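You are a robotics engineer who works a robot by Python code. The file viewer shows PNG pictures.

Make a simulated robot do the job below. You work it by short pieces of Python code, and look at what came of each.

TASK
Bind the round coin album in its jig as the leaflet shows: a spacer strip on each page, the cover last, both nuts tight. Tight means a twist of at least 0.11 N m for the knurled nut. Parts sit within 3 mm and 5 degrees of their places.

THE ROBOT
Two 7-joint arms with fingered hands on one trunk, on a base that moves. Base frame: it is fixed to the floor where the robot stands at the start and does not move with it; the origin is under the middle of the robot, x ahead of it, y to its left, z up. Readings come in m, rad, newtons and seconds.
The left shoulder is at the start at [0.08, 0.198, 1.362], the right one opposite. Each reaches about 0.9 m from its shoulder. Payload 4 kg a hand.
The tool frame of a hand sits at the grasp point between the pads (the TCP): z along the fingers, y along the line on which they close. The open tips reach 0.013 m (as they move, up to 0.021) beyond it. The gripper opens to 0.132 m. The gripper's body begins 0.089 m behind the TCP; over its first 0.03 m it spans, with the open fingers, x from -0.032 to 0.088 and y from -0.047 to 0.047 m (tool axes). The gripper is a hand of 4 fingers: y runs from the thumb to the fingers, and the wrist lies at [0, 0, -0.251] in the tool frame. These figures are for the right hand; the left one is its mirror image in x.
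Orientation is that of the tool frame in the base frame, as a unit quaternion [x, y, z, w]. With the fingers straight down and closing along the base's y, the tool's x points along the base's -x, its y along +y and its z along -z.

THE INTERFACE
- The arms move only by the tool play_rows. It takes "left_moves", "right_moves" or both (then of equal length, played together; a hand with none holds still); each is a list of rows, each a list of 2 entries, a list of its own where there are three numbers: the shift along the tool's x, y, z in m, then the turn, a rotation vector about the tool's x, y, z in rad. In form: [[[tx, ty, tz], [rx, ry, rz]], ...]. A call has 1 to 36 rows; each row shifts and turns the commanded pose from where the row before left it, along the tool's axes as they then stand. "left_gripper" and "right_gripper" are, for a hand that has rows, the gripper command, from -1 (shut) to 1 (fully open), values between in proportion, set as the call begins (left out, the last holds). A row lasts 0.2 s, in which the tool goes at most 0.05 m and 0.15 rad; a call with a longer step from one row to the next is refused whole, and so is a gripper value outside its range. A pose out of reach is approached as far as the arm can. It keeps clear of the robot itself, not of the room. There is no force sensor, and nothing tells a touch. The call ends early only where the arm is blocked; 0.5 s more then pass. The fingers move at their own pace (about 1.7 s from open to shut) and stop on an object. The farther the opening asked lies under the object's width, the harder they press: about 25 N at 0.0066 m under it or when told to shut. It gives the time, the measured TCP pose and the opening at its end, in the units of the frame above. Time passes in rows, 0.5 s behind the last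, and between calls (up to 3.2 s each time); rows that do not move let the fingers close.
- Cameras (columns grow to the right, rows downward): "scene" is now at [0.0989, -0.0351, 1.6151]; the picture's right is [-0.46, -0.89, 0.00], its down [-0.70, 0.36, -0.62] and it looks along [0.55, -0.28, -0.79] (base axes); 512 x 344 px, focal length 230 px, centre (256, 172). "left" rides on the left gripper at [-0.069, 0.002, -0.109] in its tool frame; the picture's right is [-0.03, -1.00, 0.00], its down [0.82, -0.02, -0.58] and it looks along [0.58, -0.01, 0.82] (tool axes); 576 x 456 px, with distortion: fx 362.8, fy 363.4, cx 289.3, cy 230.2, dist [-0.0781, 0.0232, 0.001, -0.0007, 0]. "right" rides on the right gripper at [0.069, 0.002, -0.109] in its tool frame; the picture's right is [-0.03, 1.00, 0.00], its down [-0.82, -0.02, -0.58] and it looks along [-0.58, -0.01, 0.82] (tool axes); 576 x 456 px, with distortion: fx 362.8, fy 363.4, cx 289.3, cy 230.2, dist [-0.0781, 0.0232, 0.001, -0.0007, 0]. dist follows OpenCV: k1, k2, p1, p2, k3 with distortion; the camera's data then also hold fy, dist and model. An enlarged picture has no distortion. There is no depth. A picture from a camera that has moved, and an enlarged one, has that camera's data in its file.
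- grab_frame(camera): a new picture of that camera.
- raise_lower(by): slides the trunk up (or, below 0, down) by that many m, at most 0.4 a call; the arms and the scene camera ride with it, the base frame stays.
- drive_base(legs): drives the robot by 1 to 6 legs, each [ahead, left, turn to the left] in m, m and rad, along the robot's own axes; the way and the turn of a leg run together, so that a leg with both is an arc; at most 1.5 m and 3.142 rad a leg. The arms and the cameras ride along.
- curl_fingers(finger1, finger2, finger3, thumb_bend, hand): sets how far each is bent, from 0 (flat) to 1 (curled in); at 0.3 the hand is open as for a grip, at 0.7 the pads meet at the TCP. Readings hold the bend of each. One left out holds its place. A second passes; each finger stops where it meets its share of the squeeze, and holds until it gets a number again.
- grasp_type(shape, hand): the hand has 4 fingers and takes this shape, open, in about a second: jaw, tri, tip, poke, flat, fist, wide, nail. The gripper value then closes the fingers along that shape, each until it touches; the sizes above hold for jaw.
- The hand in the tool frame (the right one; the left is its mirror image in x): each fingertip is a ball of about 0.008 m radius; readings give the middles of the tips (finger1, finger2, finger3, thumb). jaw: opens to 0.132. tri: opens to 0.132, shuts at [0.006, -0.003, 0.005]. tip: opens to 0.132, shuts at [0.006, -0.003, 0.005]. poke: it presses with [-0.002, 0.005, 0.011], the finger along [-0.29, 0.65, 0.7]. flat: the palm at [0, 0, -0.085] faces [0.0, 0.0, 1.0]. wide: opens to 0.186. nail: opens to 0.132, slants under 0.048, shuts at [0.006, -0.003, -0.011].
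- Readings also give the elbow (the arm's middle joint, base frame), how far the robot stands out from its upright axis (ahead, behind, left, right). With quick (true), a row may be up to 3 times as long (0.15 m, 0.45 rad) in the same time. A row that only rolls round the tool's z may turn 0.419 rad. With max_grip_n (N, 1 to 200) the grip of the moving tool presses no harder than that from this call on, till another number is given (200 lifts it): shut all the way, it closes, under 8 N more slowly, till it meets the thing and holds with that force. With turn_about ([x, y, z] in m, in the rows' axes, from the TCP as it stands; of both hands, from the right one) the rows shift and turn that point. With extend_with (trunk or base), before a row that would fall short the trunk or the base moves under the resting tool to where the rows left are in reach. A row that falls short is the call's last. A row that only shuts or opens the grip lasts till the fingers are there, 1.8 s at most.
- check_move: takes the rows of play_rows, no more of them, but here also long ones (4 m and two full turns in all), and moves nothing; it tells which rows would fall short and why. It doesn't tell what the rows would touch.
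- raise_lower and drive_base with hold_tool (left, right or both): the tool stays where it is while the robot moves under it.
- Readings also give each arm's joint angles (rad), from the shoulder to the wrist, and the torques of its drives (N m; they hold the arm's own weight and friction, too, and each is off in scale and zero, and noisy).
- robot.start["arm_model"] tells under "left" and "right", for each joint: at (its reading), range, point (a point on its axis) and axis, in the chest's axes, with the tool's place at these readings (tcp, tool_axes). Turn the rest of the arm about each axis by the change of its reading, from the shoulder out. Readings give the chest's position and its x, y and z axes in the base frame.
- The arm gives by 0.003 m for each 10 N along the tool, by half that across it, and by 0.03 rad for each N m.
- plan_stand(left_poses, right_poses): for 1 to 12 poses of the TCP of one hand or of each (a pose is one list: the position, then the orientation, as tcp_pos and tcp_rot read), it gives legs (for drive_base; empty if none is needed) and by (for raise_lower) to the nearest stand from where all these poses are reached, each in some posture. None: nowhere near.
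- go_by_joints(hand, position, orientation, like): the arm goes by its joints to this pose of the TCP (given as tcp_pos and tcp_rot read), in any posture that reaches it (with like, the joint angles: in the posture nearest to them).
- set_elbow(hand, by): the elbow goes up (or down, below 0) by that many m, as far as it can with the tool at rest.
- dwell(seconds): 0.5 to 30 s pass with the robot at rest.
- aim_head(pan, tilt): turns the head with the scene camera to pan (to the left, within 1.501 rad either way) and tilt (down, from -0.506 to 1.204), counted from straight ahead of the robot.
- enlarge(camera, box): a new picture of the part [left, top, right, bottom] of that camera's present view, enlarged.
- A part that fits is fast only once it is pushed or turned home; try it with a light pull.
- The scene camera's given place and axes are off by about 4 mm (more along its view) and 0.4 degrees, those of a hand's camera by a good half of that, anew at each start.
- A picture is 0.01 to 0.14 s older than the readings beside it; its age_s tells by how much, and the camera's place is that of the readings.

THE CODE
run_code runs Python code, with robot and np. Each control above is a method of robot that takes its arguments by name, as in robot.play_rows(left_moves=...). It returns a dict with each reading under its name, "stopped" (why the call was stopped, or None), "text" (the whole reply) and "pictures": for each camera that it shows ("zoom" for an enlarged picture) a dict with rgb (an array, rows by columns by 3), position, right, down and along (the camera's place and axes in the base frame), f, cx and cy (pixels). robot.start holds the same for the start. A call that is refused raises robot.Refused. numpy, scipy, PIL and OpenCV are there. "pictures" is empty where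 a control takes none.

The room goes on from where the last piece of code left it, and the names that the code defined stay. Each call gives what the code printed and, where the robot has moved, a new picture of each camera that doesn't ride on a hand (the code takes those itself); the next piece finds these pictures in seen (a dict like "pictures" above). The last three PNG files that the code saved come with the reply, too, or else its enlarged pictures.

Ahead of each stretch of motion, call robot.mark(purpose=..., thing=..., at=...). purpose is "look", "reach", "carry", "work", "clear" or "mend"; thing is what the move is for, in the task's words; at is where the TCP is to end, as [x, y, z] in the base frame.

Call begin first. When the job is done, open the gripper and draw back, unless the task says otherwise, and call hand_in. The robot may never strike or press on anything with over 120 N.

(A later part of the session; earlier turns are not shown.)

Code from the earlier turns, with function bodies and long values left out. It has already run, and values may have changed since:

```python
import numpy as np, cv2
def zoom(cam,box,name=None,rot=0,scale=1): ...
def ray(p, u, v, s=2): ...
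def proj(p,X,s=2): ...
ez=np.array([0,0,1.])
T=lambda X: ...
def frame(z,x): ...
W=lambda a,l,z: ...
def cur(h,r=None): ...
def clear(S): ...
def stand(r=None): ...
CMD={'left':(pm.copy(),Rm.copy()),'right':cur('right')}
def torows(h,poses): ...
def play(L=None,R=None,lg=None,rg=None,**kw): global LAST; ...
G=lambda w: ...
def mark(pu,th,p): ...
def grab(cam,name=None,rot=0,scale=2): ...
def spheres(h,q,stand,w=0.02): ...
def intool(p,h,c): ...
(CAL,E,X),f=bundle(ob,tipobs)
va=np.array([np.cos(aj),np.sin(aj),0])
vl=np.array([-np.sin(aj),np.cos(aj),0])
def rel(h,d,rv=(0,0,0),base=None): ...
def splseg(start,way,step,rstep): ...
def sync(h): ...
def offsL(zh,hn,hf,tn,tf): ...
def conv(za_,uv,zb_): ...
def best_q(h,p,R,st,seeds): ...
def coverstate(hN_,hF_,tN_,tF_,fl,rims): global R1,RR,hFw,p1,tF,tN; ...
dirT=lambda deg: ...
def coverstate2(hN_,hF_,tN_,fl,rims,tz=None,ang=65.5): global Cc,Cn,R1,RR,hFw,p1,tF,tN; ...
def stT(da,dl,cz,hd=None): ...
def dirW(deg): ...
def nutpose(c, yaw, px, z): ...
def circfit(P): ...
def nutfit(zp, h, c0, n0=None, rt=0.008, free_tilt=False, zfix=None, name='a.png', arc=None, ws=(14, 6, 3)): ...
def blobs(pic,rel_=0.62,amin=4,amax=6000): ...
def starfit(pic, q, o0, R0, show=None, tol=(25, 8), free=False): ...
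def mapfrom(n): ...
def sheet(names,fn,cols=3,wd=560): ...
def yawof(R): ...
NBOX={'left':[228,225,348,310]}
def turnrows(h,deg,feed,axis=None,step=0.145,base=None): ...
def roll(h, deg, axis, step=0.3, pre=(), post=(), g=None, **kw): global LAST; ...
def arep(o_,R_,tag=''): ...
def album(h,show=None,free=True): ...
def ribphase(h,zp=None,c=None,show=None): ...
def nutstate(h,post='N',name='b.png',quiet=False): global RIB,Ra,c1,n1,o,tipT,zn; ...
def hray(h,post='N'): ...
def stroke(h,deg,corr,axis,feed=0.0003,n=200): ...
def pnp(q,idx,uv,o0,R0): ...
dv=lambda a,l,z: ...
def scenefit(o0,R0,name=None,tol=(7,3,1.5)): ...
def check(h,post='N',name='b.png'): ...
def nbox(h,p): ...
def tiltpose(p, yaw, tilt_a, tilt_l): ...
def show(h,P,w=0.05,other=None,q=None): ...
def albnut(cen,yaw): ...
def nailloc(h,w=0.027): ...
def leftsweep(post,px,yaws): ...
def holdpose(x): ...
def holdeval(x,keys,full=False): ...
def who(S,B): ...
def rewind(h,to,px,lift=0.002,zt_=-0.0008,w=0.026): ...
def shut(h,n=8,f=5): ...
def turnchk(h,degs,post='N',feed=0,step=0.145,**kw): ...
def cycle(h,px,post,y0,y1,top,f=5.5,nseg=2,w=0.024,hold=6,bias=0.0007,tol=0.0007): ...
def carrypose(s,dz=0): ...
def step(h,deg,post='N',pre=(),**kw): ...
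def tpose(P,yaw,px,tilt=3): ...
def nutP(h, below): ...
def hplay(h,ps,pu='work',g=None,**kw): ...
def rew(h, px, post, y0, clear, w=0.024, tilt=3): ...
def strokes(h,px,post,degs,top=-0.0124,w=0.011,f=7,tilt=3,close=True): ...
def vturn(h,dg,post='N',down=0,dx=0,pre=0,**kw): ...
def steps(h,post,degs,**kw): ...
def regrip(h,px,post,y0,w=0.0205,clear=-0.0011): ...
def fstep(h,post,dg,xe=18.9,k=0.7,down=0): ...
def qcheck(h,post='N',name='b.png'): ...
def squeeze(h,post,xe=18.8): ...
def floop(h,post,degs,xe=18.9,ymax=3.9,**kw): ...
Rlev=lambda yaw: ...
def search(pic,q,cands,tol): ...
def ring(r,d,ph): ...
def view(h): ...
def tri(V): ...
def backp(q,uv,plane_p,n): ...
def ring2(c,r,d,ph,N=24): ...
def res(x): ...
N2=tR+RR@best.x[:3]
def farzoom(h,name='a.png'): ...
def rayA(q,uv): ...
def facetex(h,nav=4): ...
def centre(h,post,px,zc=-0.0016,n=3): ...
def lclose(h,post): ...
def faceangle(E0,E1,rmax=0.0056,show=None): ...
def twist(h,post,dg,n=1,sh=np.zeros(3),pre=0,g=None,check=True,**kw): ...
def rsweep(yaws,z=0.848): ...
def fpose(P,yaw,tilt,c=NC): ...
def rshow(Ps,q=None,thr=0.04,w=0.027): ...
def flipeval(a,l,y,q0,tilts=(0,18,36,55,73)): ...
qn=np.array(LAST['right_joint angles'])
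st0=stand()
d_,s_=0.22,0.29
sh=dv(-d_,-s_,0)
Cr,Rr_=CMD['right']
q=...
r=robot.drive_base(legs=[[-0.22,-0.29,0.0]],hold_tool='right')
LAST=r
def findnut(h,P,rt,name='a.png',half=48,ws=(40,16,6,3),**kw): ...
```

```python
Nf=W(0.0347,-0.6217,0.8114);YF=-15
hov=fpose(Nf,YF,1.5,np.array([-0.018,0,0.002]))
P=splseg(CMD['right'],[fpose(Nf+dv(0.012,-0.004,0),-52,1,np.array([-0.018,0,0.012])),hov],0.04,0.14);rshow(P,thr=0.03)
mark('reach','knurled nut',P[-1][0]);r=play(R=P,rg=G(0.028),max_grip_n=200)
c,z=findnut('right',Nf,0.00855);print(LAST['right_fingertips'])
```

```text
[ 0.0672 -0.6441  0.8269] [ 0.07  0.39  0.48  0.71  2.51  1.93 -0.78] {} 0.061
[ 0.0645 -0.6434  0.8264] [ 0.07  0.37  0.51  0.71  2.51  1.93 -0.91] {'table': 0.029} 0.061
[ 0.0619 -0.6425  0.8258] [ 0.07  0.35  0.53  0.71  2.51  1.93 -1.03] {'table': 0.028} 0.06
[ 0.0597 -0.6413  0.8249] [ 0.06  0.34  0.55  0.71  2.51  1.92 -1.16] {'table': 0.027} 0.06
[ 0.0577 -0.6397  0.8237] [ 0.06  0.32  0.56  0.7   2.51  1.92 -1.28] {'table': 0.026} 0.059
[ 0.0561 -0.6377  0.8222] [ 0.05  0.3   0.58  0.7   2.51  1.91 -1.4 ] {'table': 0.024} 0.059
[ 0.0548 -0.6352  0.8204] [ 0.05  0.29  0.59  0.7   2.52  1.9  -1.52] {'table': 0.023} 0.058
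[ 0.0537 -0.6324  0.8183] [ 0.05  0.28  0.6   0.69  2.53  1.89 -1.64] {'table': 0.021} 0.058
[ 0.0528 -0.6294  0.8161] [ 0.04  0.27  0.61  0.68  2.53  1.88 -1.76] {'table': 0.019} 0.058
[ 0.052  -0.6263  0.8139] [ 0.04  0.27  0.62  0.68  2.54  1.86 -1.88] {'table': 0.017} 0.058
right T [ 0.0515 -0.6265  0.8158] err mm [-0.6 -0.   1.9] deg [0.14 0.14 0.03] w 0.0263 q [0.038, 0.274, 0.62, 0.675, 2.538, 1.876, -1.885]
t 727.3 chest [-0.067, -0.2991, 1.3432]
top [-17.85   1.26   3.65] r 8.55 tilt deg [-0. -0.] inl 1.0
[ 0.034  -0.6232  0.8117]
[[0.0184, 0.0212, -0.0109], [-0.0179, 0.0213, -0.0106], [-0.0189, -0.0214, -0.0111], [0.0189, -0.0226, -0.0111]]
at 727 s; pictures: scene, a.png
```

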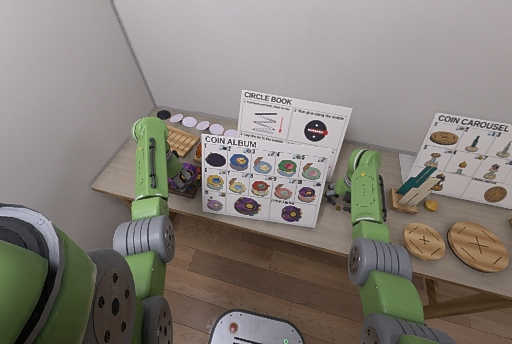

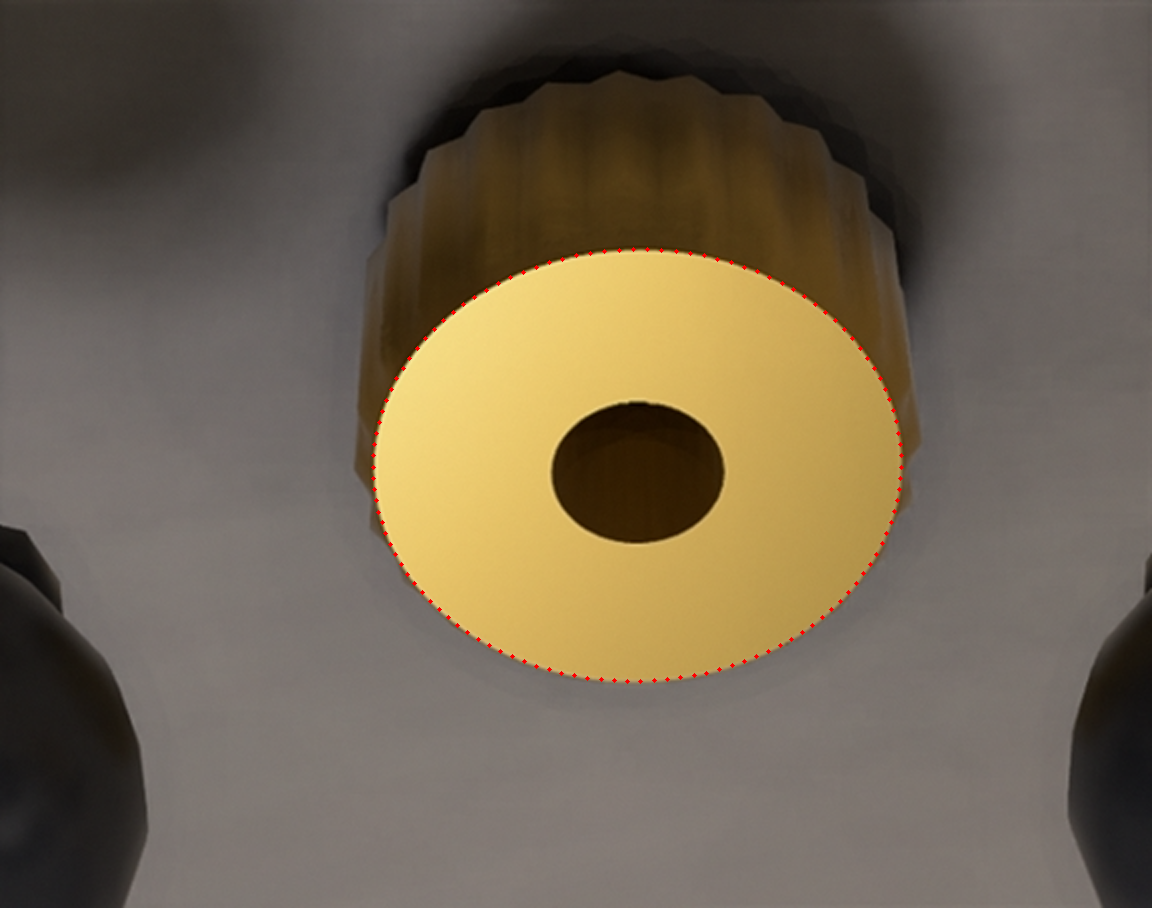

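```python
C,Rc=CMD['right'];d=Rc@np.array([0.0,0.0009,0.0])-0.0170*ez
hplay('right',[(C+d*0.5,Rc),(C+d*0.9,Rc),(C+d,Rc)],'reach')
c,z=findnut('right',W(0.034,-0.6232,0.8117),0.00855);print(LAST['right_fingertips'],LAST['right_joint torques'],T(cur('right')[0]))
```

```text
top [-17.43  -0.73 -14.71] r 8.55 tilt deg [-0. -0.] inl 1.0
[ 0.0354 -0.6219  0.8111]
[[0.0184, 0.0212, -0.0109], [-0.0182, 0.0215, -0.0107], [-0.0189, -0.0214, -0.0111], [0.0189, -0.0226, -0.0111]] [0.62, 10.52, 13.03, 7.86, -0.06, -0.07, -0.06] [ 0.0524 -0.6272  0.7968]
at 729 s; pictures: scene, a.png
```

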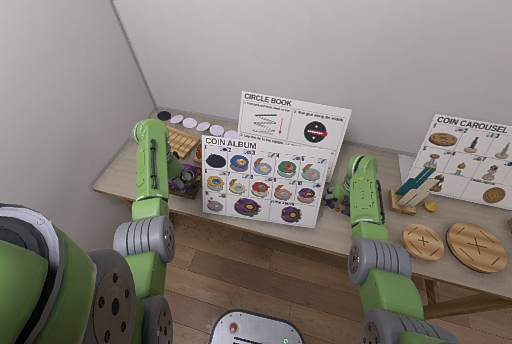

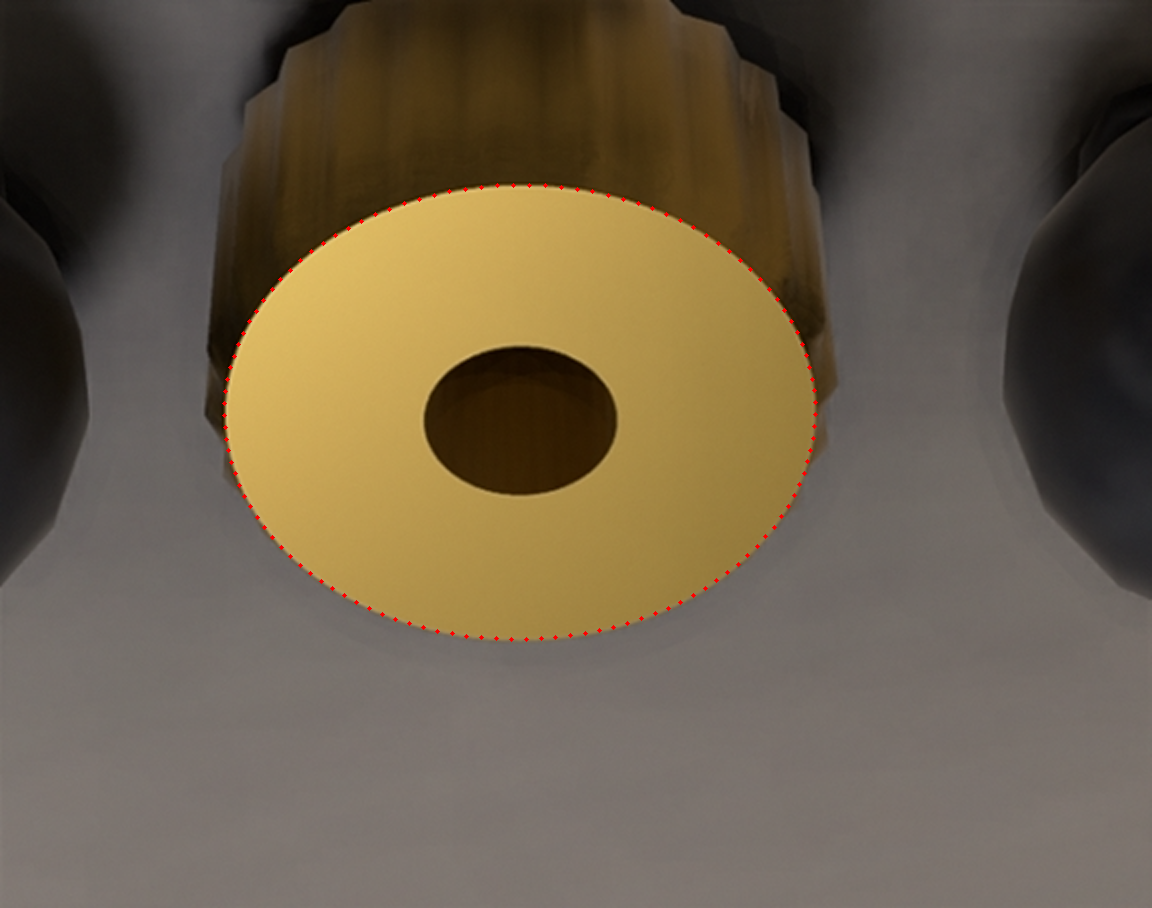

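```python
p=rel('right',[0.0007,-0.0005,-0.0006]);hplay('right',[p]*7,'reach',-1,max_grip_n=5)
zz=zoom('right',NBOX['right'],'b.png',0,2);c,n=nutfit(zz,'right',np.array([-0.018,0,-0.0142]),rt=0.00855,name=None,ws=(30,12,5,3),arc=lambda a:(np.abs(np.sin(np.radians(a)))<0.9));print(LAST['right_fingertips'])
F=LAST['right_fingertips']
if F[1][1]-F[2][1]>0.024 and abs(c[0]+0.018)<0.002:
    C,Rc=CMD['right'];hplay('right',[(C+0.007*ez,Rc),(C+0.015*ez,Rc)],'mend')
    zz=zoom('right',NBOX['right'],'a.png',0,2);c,n=nutfit(zz,'right',c,rt=0.00855,name=None,free_tilt=True,ws=(30,12,5,3),arc=lambda a:(np.abs(np.sin(np.radians(a)))<0.9));print(n,LAST['right_fingertips'])
```

```text
top [-18.04   0.08 -15.19] r 8.55 tilt deg [-0. -0.] inl 1.0
[[0.0179, 0.0039, -0.011], [-0.0179, 0.0151, -0.0112], [-0.0176, -0.0144, -0.0098], [0.0188, -0.0084, -0.0103]]
top [-17.93   0.23 -15.05] r 8.55 tilt deg [ 0.9 -0.3] inl 1.0
[ 0.026   0.0158 -0.9995] [[0.0179, 0.0039, -0.011], [-0.0179, 0.0151, -0.0112], [-0.0176, -0.0144, -0.0098], [0.0188, -0.0084, -0.0103]]
at 732 s; pictures: scene, b.png, a.png
```

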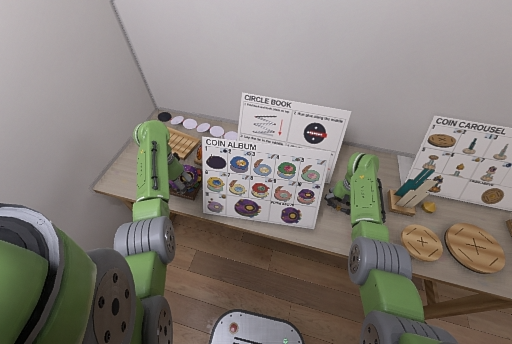

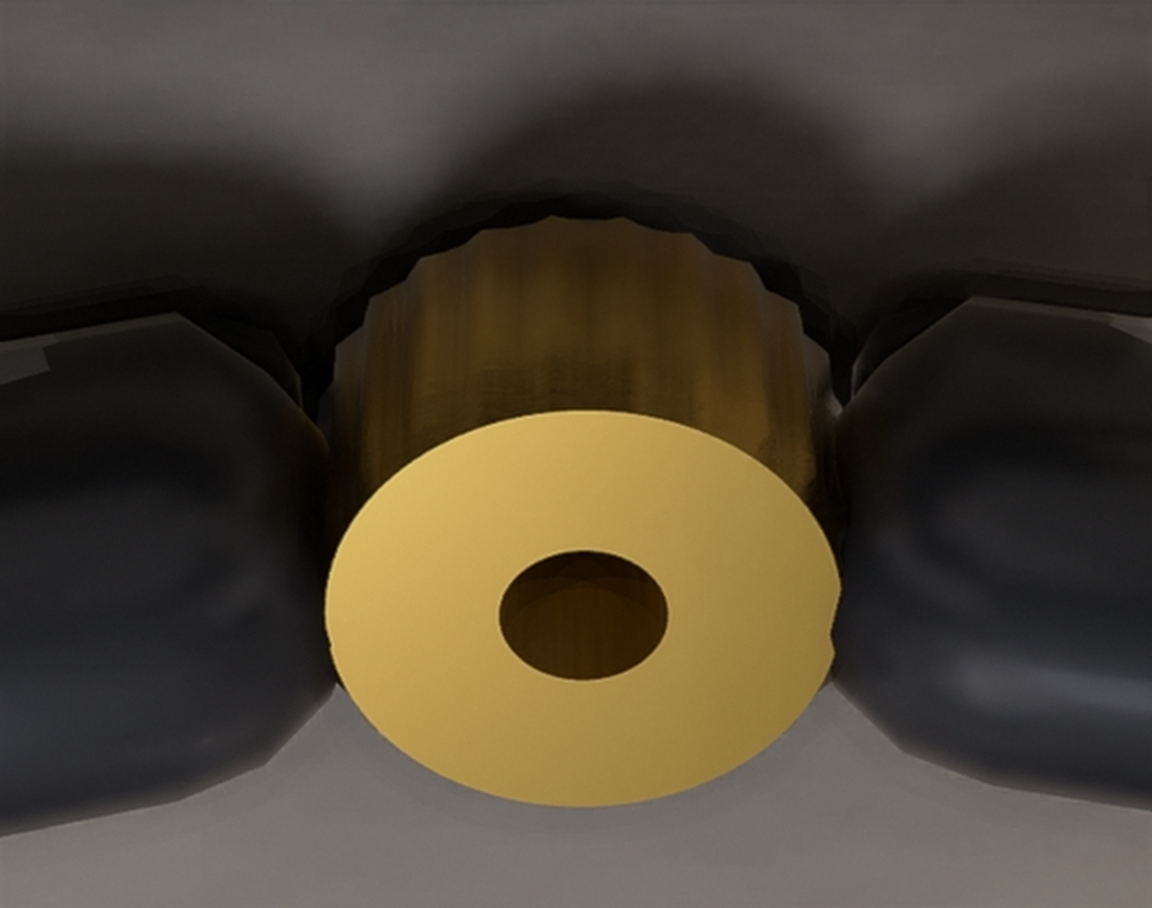

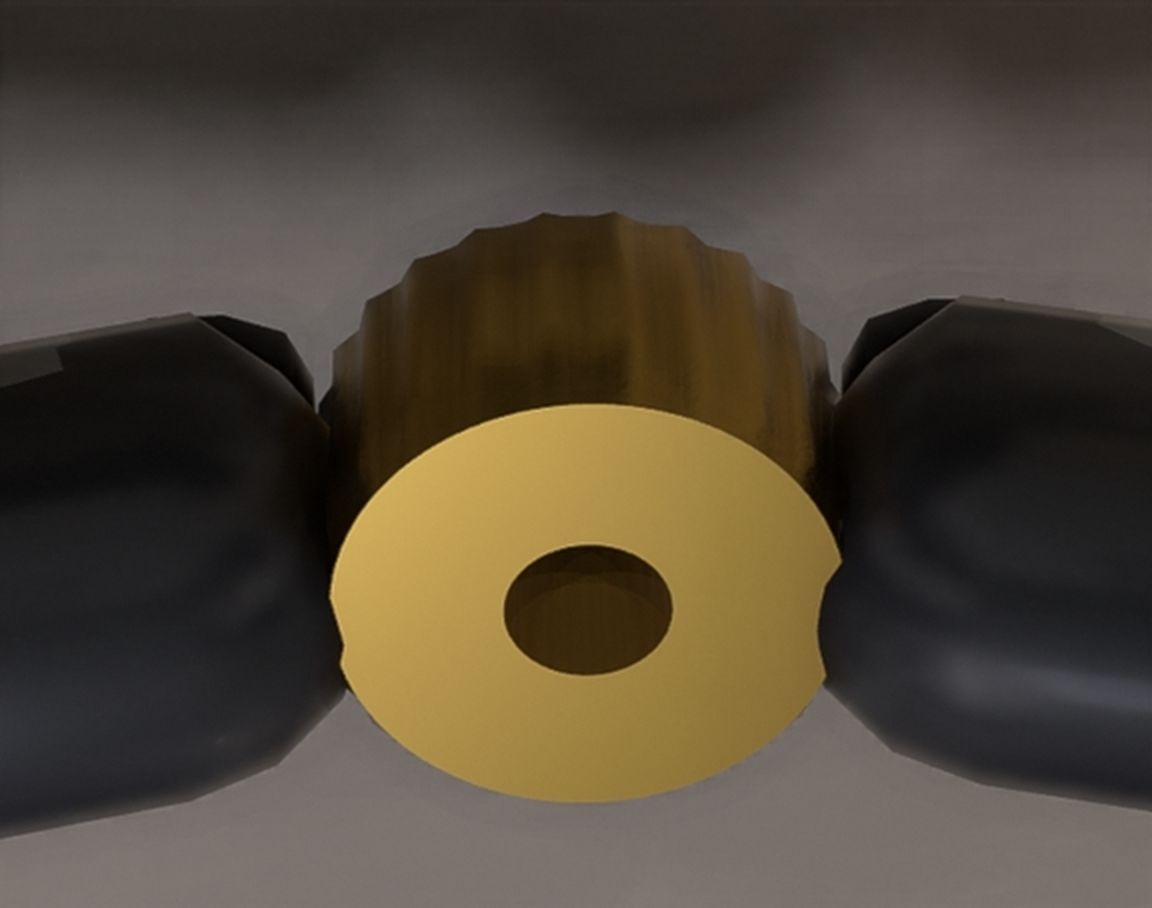

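```python
NC=c-0.00585*n;print(NC);NC1=NC.copy()
C,Rc=CMD['right'];P0=C+Rc@NC;Pp=W(0.035,-0.640,0.8135);ts=np.linspace(1.5,73.5,11)[1:]
P=[fpose(P0+(Pp-P0)*u+0.006*np.sin(np.pi*u)*ez+0.004*u*ez,YF,t,NC) for u,t in zip(np.linspace(0.1,1,10),ts)]+[fpose(Pp,YF,73.5,NC)]
rshow(P,thr=0.03);ck=robot.check_move(right_moves=torows('right',P));print(ck['text'][:300])
```

```text
[-0.0181  0.0001 -0.0092]
[ 0.0535 -0.6289  0.8163] [ 0.02  0.12  0.7   0.79  2.55  1.76 -1.82] {'table': 0.016} 0.054
[ 0.0542 -0.6309  0.8201] [ 0.01 -0.01  0.73  0.92  2.56  1.66 -1.75] {'table': 0.018} 0.05
[ 0.0545 -0.6327  0.8236] [-0.01 -0.11  0.74  1.04  2.56  1.53 -1.67] {'table': 0.019} 0.037
[ 0.0545 -0.6345  0.8266] [-0.03 -0.2   0.72  1.14  2.56  1.38 -1.58] {'table': 0.019} 0.028
[ 0.0542 -0.6362  0.8291] [-0.05 -0.27  0.69  1.21  2.55  1.21 -1.47] {'leaf': 0.029, 'table': 0.019} 0.023
[ 0.0536 -0.6378  0.8309] [-0.07 -0.32  0.64  1.27  2.51  1.04 -1.33] {'leaf': 0.029, 'table': 0.018} 0.021
[ 0.0528 -0.6393  0.832 ] [-0.09 -0.34  0.58  1.31  2.43  0.87 -1.16] {'leaf': 0.028, 'table': 0.017} 0.021
[ 0.0516 -0.6408  0.8326] [-0.11 -0.35  0.49  1.33  2.27  0.7  -0.92] {'leaf': 0.028, 'table': 0.015} 0.022
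[ 0.0502 -0.6422  0.8326] [-0.13 -0.31  0.37  1.35  2.    0.58 -0.6 ] {'leaf': 0.027, 'table': 0.013} 0.024
[ 0.0485 -0.6435  0.8322] [-0.14 -0.23  0.19  1.37  1.6   0.52 -0.17] {'leaf': 0.025, 'table': 0.007} 0.029
[ 0.0485 -0.6435  0.8282] [-0.14 -0.22  0.17  1.37  1.58  0.52 -0.15] {'leaf': 0.025, 'table': 0.004} 0.03
every row is in reach
right fingertips at the last pose, as now bent (base frame): [[0.425, -0.682, 0.849], [0.41, -0.686, 0.814], [0.427, -0.661, 0.814], [0.432, -0.672, 0.85]]
at 732 s; pictures: scene
```

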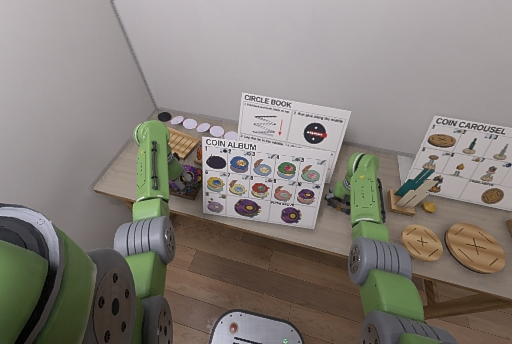

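```python
TS=np.array([9.5,17.5,25.5,33.5,41.5,49,55.5,61,65.5,69,71.5,73.5]);US=(TS-1.5)/72
P=[fpose(P0+(Pp-P0)*u+0.005*np.sin(np.pi*u)*ez+0.005*u*ez,YF,t,NC) for u,t in zip(US,TS)]+[fpose(Pp,YF,73.5,NC)]
mark('mend','knurled nut',P[-1][0]);r=play(R=P)
t,R=cur('right');zz=zoom('right',NBOX['right'],'a.png',0,2);c,n=nutfit(zz,'right',c,n0=n,rt=0.00855,name=None,free_tilt=True,ws=(30,12,5,3),arc=lambda a:(np.abs(np.sin(np.radians(a)))<0.9))
NC=c-0.00585*n;print(T(t+R@NC),np.degrees(np.arccos((R@n)[2])),LAST['right_joint torques']);grab('right','b.png');zoom('scene',[320,170,390,230],'s.png',0,2)
```

```text
right T [ 0.0495 -0.6436  0.8288] err mm [ 0.8 -0.5  0.6] deg [-0.15  0.29  0.31] w 0.0039 q [-0.133, -0.182, 0.127, 1.34, 1.517, 0.501, -0.075]
t 734.6 chest [-0.0693, -0.2982, 1.3559]
top [-17.69   0.88 -14.71] r 8.55 tilt deg [ 2.3 -1.8] inl 0.72
[ 0.0361 -0.6408  0.8141] 70.02795497785098 [0.47, 4.71, 8.46, 9.16, -0.47, 0.08, -0.02]
at 735 s; pictures: scene, a.png, b.png, s.png
```

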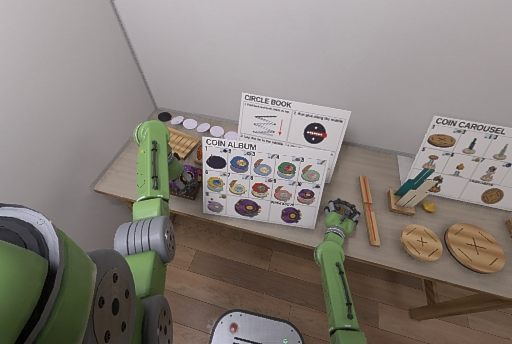

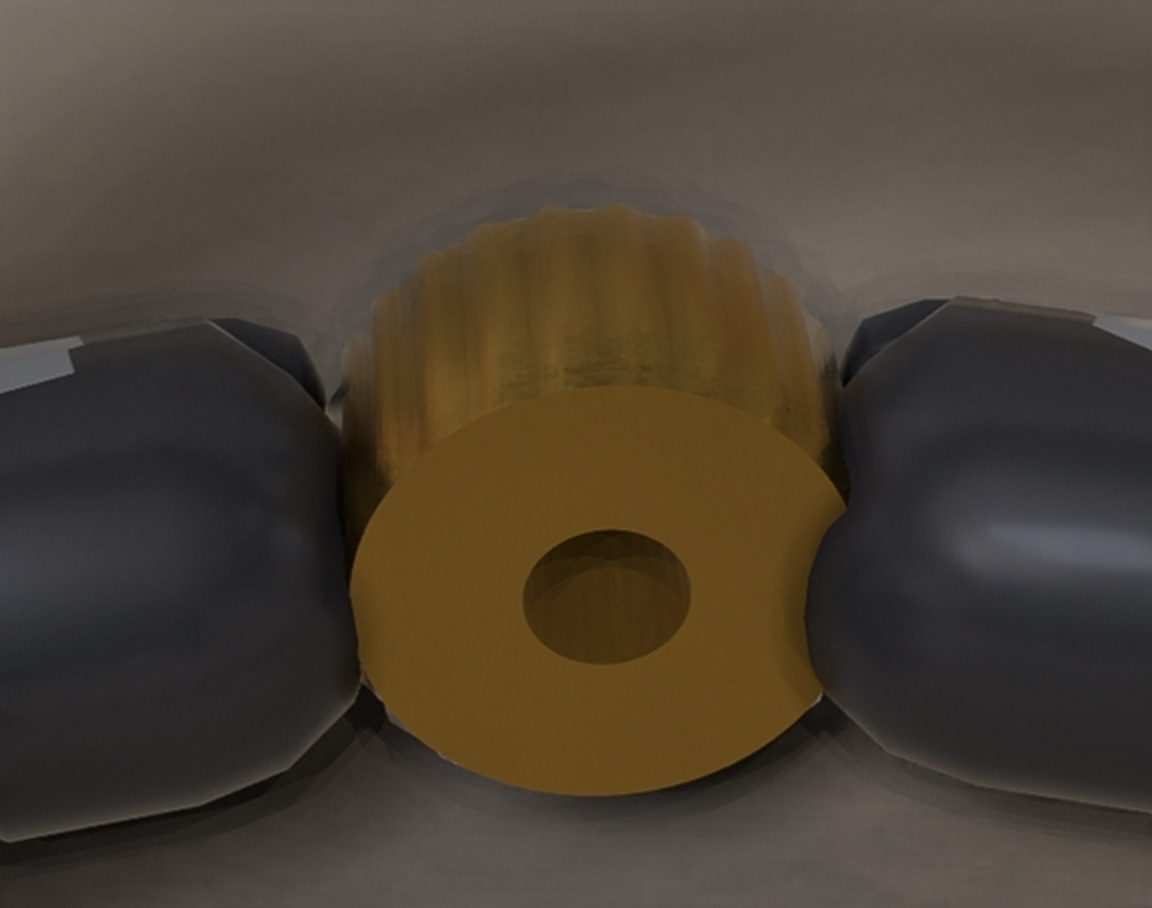

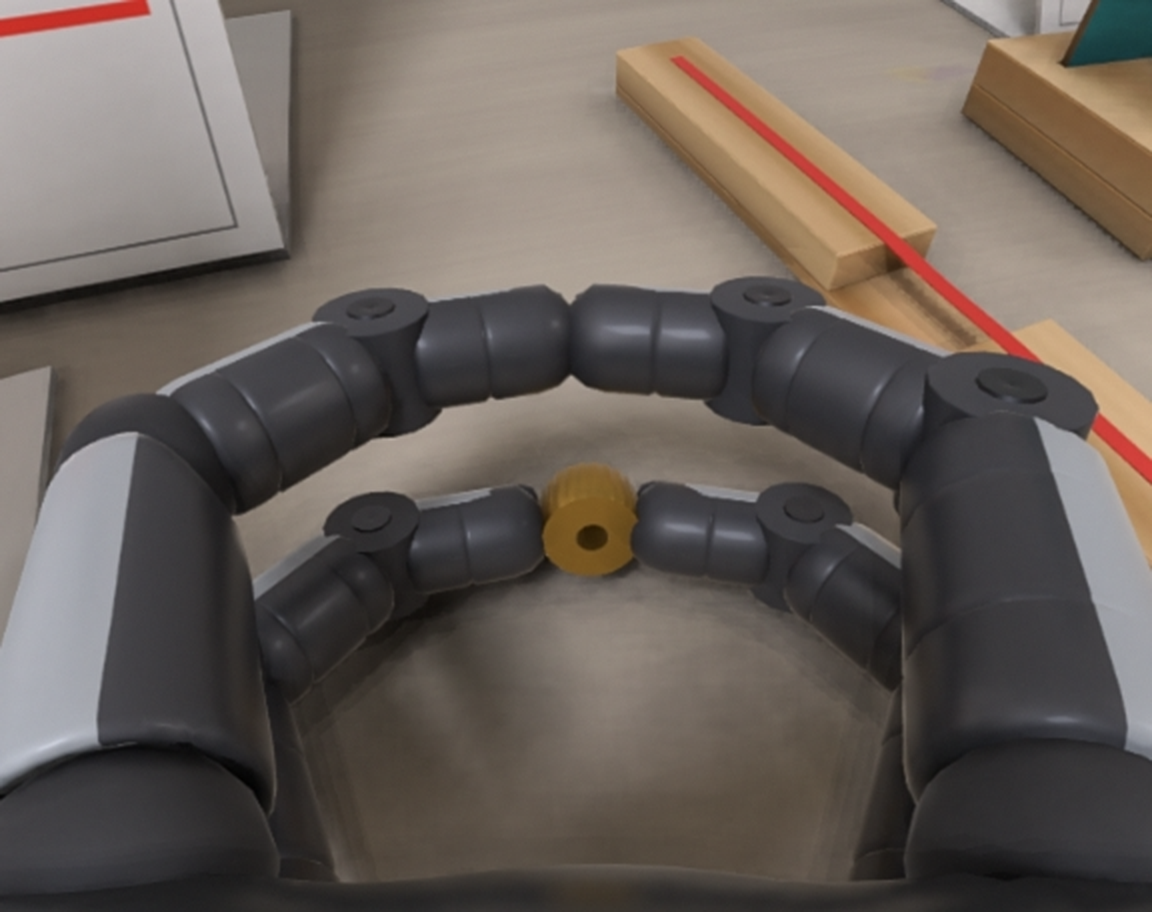

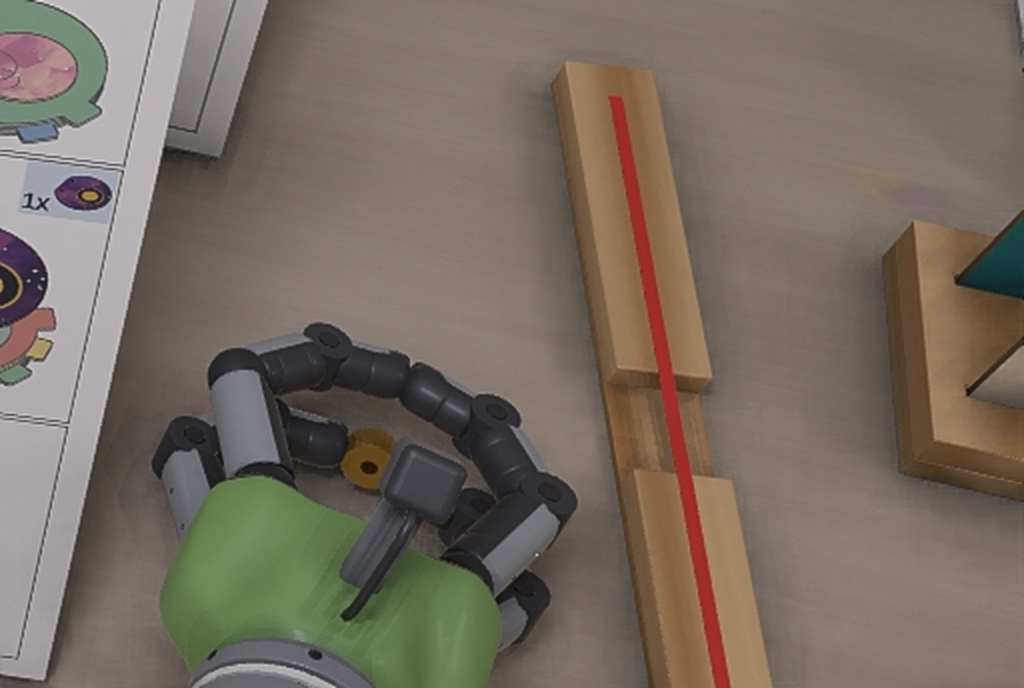

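```python
C,Rc=CMD['right'];P0=C+Rc@NC;bk=-dirW(YF)
hplay('right',[fpose(P0-0.0031*ez,YF,74.3,NC),fpose(P0-0.0037*ez+0.0012*bk,YF,74.3,NC)],'mend');print(LAST['right_joint torques'],T(cur('right')[0]+cur('right')[1]@NC))
zoom('right',NBOX['right'],'b.png',0,2)
hplay('right',[CMD['right']]*2,'clear',G(0.027),max_grip_n=200)
zz=zoom('right',[228,205,358,308],'a.png',0,2)
```

```text
[-0.06, 4.17, 8.7, 9.41, -0.39, 0.08, -0.06] [ 0.0352 -0.6402  0.8101]
at 737 s; pictures: scene, b.png, a.png
```

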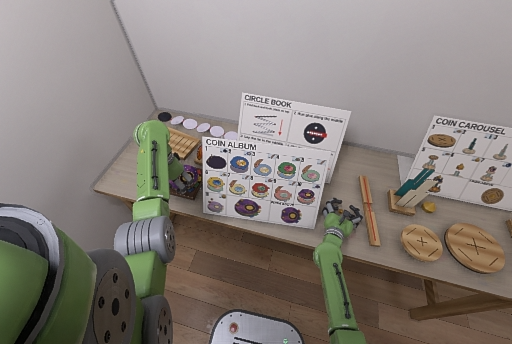

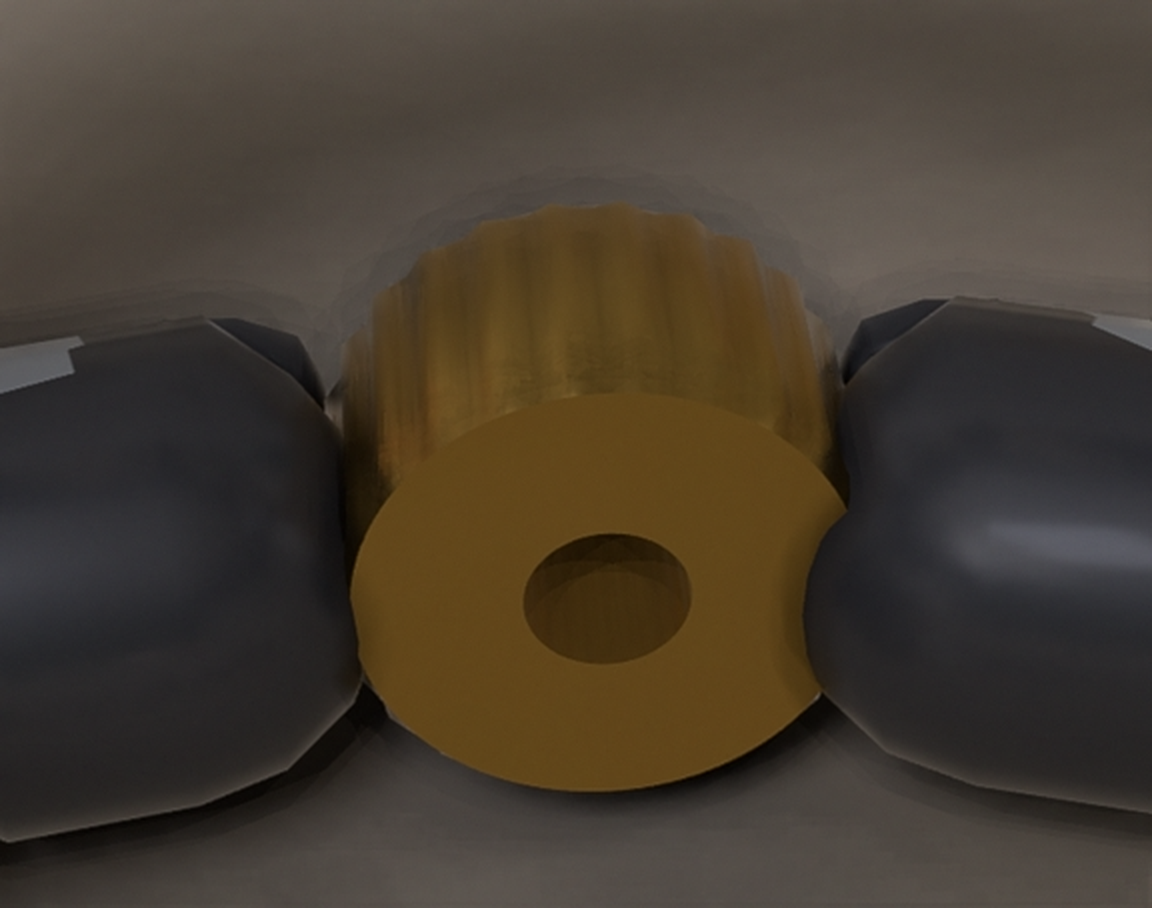

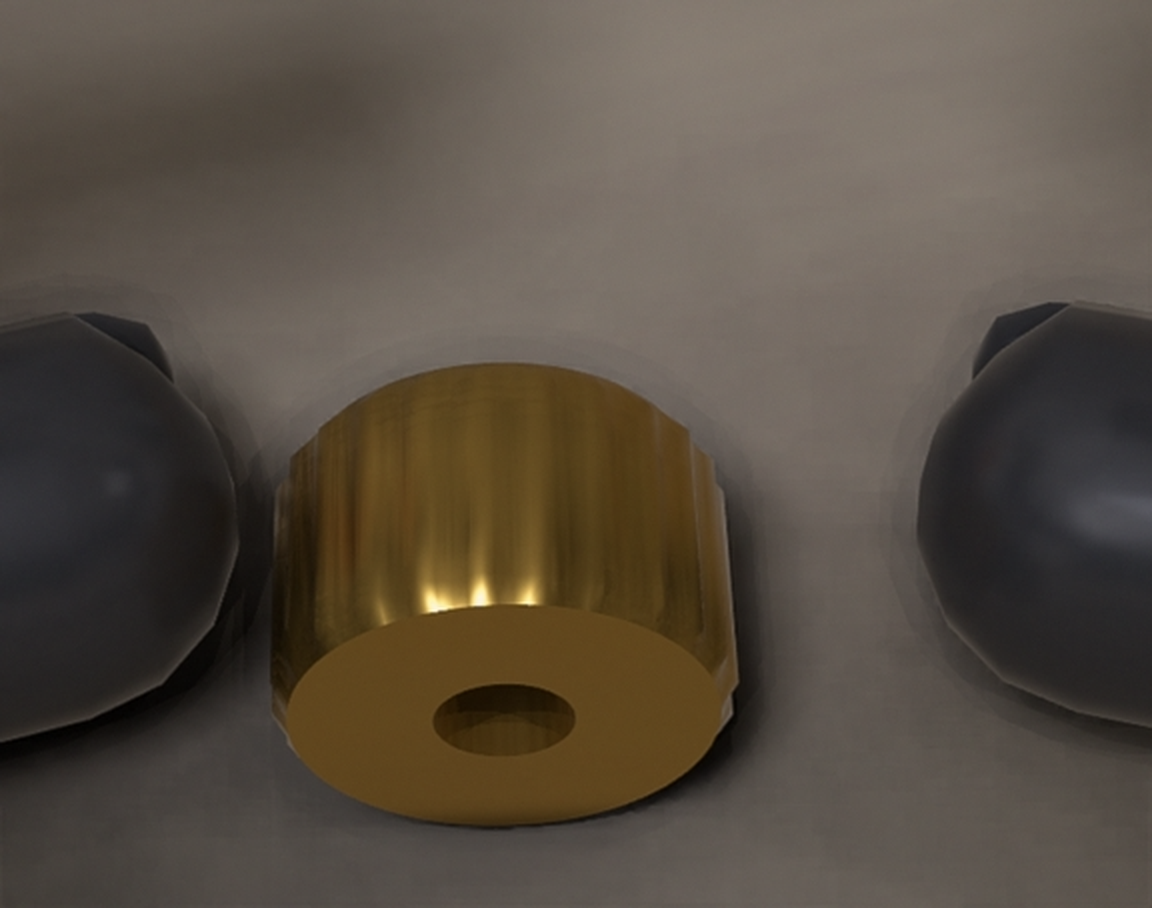

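```python
t,R=cur('right');zz=zoom('right',[228,205,358,308],'a.png',0,2);q=intool(zz,'right',CAL['right'])
n0=R.T@(-dirW(YF));o_,d_=ray(q,504,720);up=R.T@ez;c0=o_+d_*((0.8093-(t+R@o_)[2])/(d_@up))
c,n=nutfit(zz,'right',c0,n0=n0,rt=0.00855,name='a.png',free_tilt=True,ws=(24,10,5,3))
NC=c-0.00585*n;nw=R@n;print(NC*1e3,T(t+R@NC),'axis yaw',np.degrees(np.arctan2(-nw@vl,-nw@va)),'elev',np.degrees(np.arcsin(nw[2])))
```

```text
top [-22.48  -3.1  -18.55] r 8.55 tilt deg [1.  0.3] inl 0.91
[-20.8739  -3.2051 -12.9245] [ 0.0315 -0.6354  0.8086] axis yaw -14.070768202855467 elev -0.25760454376252656
at 737 s; pictures: a.png
```

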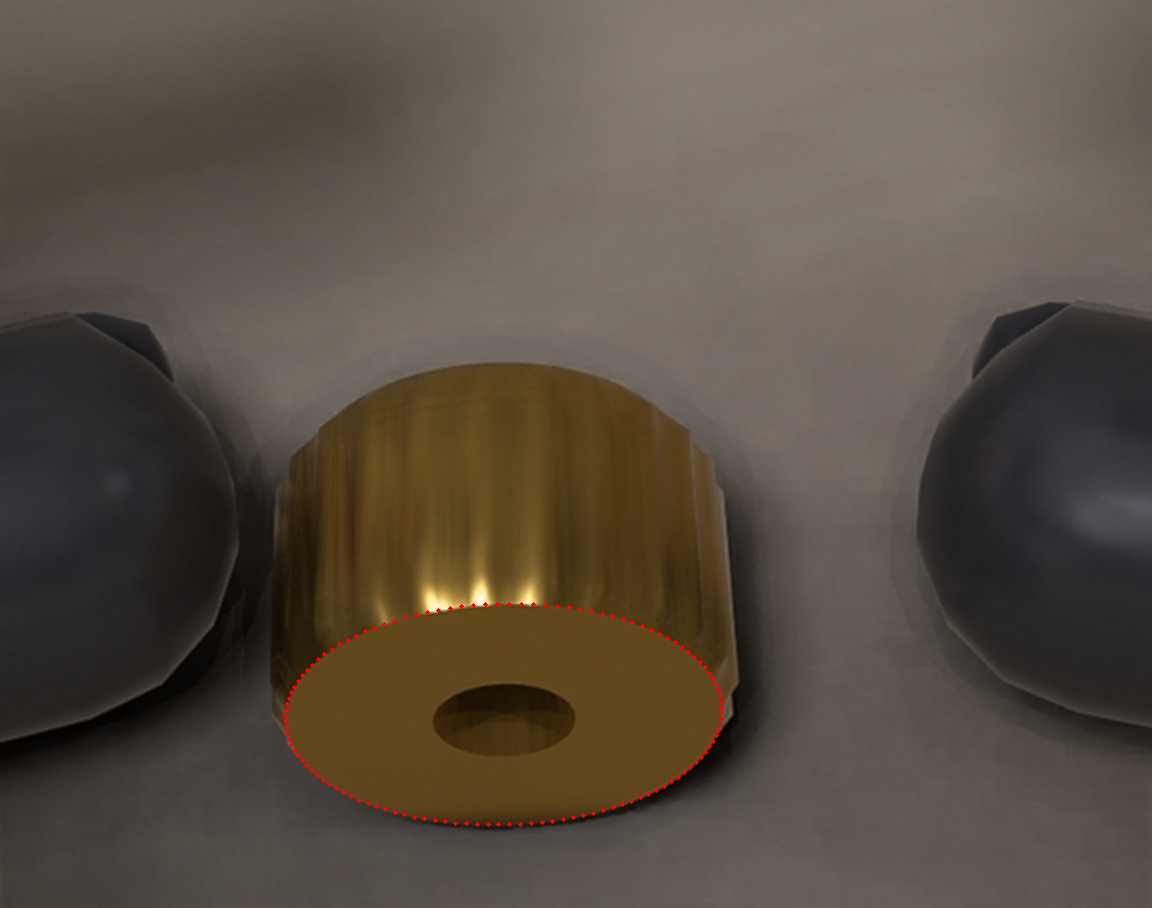

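```python
C,Rc=CMD['right'];Pn=C+Rc@NC;NCt=np.array([-0.018,0.0002,-0.0095]);YF=-14.3
TS=np.array([73.5,71,67.5,63,57,50,42,34,26,18,10,2]);P=[]
for i,t_ in enumerate(TS):
    u=min(1,(i+1)/4);cc=NC*(1-u)+NCt*u;cc[1]=NC[1]*(1-min(1,(i+1)/2))
    P.append(fpose(Pn+0.002*np.sin(np.pi*(i+1)/len(TS))*ez,YF,t_,cc))
rshow(P[::3]+P[-1:],thr=0.03,w=0.032)
mark('mend','knurled nut',P[-1][0]);r=play(R=P,rg=G(0.031),max_grip_n=200)
zz=zoom('right',[228,195,358,298],'a.png',0,2)
```

```text
[ 0.0469 -0.6412  0.8245] [-0.14 -0.21  0.15  1.37  1.56  0.51 -0.12] {'leaf': 0.023, 'table': -0.0} 0.03
[ 0.0466 -0.6394  0.8216] [-0.12 -0.32  0.39  1.34  2.13  0.6  -0.72] {'leaf': 0.025, 'table': 0.003} 0.024
[ 0.0496 -0.6402  0.815 ] [-0.05 -0.31  0.65  1.23  2.55  1.04 -1.38] {'table': 0.003} 0.021
[ 0.0499 -0.6403  0.8056] [ 0.02 -0.05  0.73  0.93  2.59  1.56 -1.73] {'table': 0.002} 0.043
[ 0.0483 -0.6399  0.7992] [ 0.06  0.24  0.65  0.63  2.58  1.79 -1.88] {'table': 0.002, 'bar': 0.027} 0.057
right T [ 0.0474 -0.6399  0.8   ] err mm [-0.8  0.2  0.8] deg [0.13 0.05 0.31] w 0.03 q [0.065, 0.264, 0.611, 0.613, 2.595, 1.749, -1.866]
t 739.7 chest [-0.0696, -0.2993, 1.3563]
at 740 s; pictures: scene, a.png
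```

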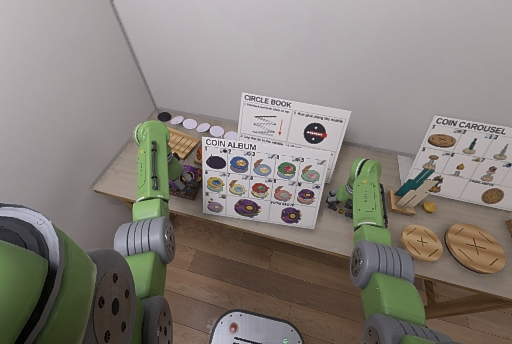

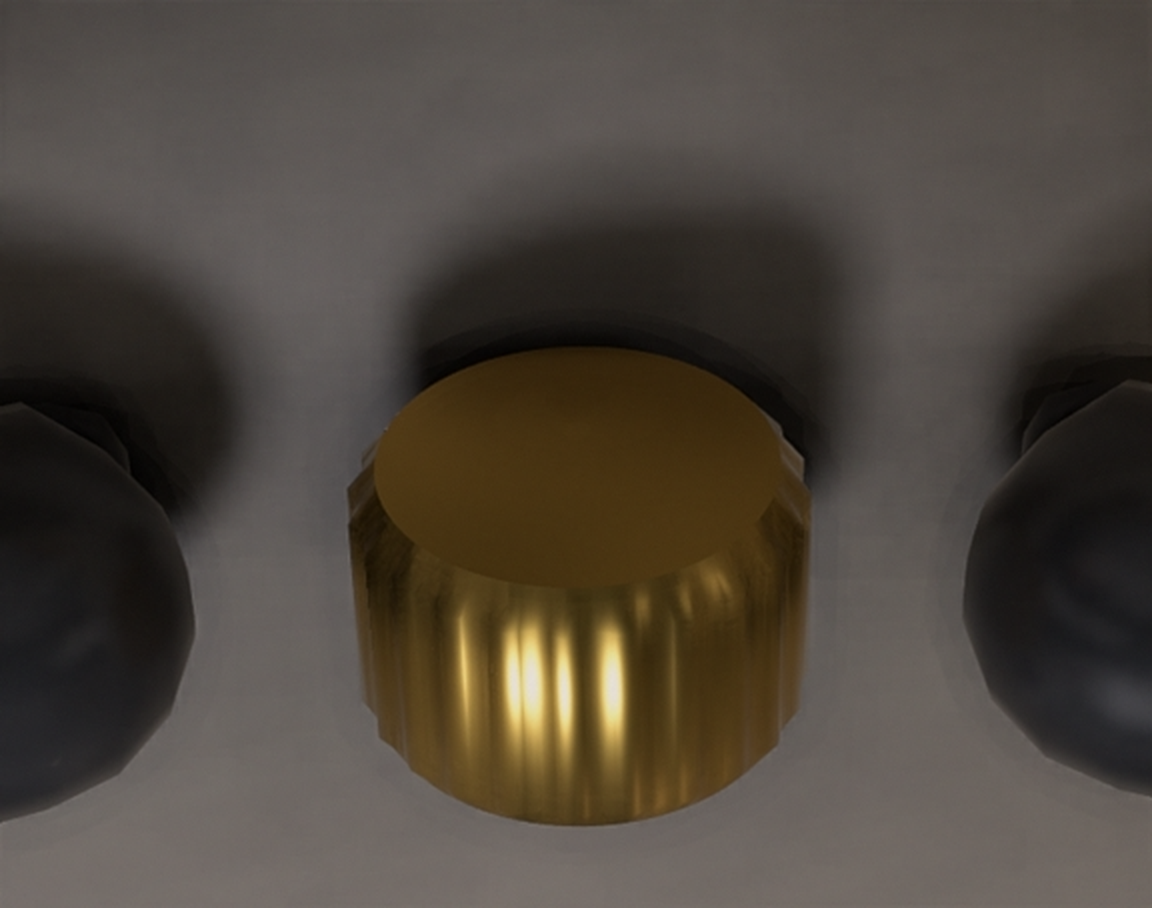

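```python
t,R=cur('right');q=intool(zz,'right',CAL['right']);n0=R.T@dirW(YF);up=R.T@ez;o_,d_=ray(q,580,466);c0=o_+d_*((0.8088-(t+R@o_)[2])/(d_@up))
def framez(z,x):return frame(z,x)
_fr=frame
def nutfit_any(zp,h,c0,n0,**kw):
    global frame
    frame=lambda z,x:_fr(z,np.array([0,0,1.]) if abs(z[0])>0.9 else x)
    try:return nutfit(zp,h,c0,n0=n0,**kw)
    finally:frame=_fr
c,n=nutfit_any(zz,'right',c0,n0,rt=0.00794,name='a.png',free_tilt=True,ws=(24,10,5,3))
NC=c-0.00585*n;nw=R@n;print(NC*1e3,T(t+R@NC),'axis yaw',np.degrees(np.arctan2(nw@vl,nw@va)),'elev',np.degrees(np.arcsin(nw[2])))
```

```text
top [-11.     0.06 -11.14] r 7.94 tilt deg [16.4  0. ] inl 0.78
[-16.8503   0.0807 -11.3377] [ 0.0307 -0.6358  0.8108] axis yaw -13.756969092575467 elev -0.0036588877470265144
at 740 s; pictures: a.png
```

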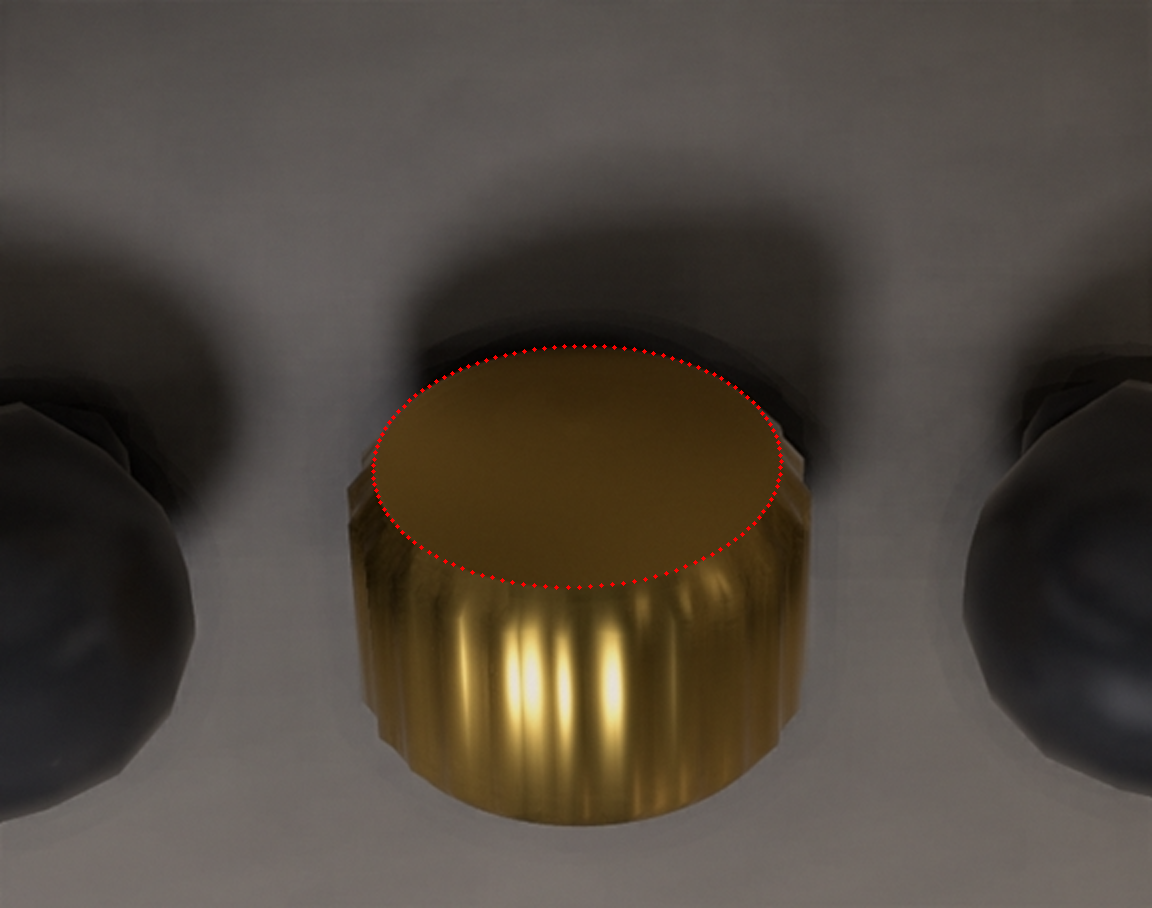

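```python
p=rel('right',[0,0,0.0011]);hplay('right',[p]*7,'reach',-1,max_grip_n=5)
zz=zoom('right',[228,195,358,298],'b.png',0,2);c,n=nutfit_any(zz,'right',np.array([-0.012,0,-0.0107]),n,rt=0.00802,name=None,free_tilt=True,ws=(30,12,5,3));NC=c-0.00585*n;print(NC*1e3,n,LAST['right_fingertips'])
F=LAST['right_fingertips']
if F[1][1]-F[2][1]>0.024 and abs(NC[0]+0.018)<0.0025 and abs(NC[2]+0.0107)<0.002:
    C,Rc=CMD['right'];P0=C+Rc@NC;Pp=np.r_[W(0.033,-0.639,0)[:2],0.8125]
    TS=np.array([2,7,15,23,31,39,47,54,60,64.5,68,70]);US=(TS-2)/68
    P=[fpose(P0+(Pp-P0)*u+(0.006+0.003*np.sin(np.pi*u))*ez,YF,t,NC) for u,t in zip(US,TS)]+[fpose(Pp,YF,70,NC)]
    mark('mend','knurled nut',P[-1][0]);r=play(R=P)
    t,R=cur('right');zz=zoom('right',[228,195,358,298],'a.png',0,2);c,n=nutfit_any(zz,'right',c,n,rt=0.00802,name=None,free_tilt=True,ws=(30,12,5,3));NC=c-0.00585*n
    print(NC*1e3,T(t+R@NC),np.degrees(np.arccos((R@n)[2])))
```

```text
top [-12.05   0.2  -10.63] r 8.02 tilt deg [-13.8   0. ] inl 0.89
[-17.9003   0.1763 -10.8149] [0.9995 0.0039 0.0324] [[0.0181, 0.0052, -0.0106], [-0.0179, 0.0151, -0.0104], [-0.0177, -0.0156, -0.0113], [0.0187, -0.0076, -0.0101]]
right T [ 0.0505 -0.6431  0.8263] err mm [ 1.6 -0.7  0.7] deg [-0.18  0.12 -0.05] w 0.004 q [-0.122, -0.225, 0.218, 1.321, 1.723, 0.49, -0.272]
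t 744.8 chest [-0.0689, -0.2981, 1.357]
top [-11.99   0.46 -11.21] r 8.02 tilt deg [ 6.7 -1.1] inl 0.97
[-17.8317   0.4627 -11.5168] [ 0.034  -0.6394  0.8135] 23.00331091191214
at 745 s; pictures: scene, b.png, a.png
```

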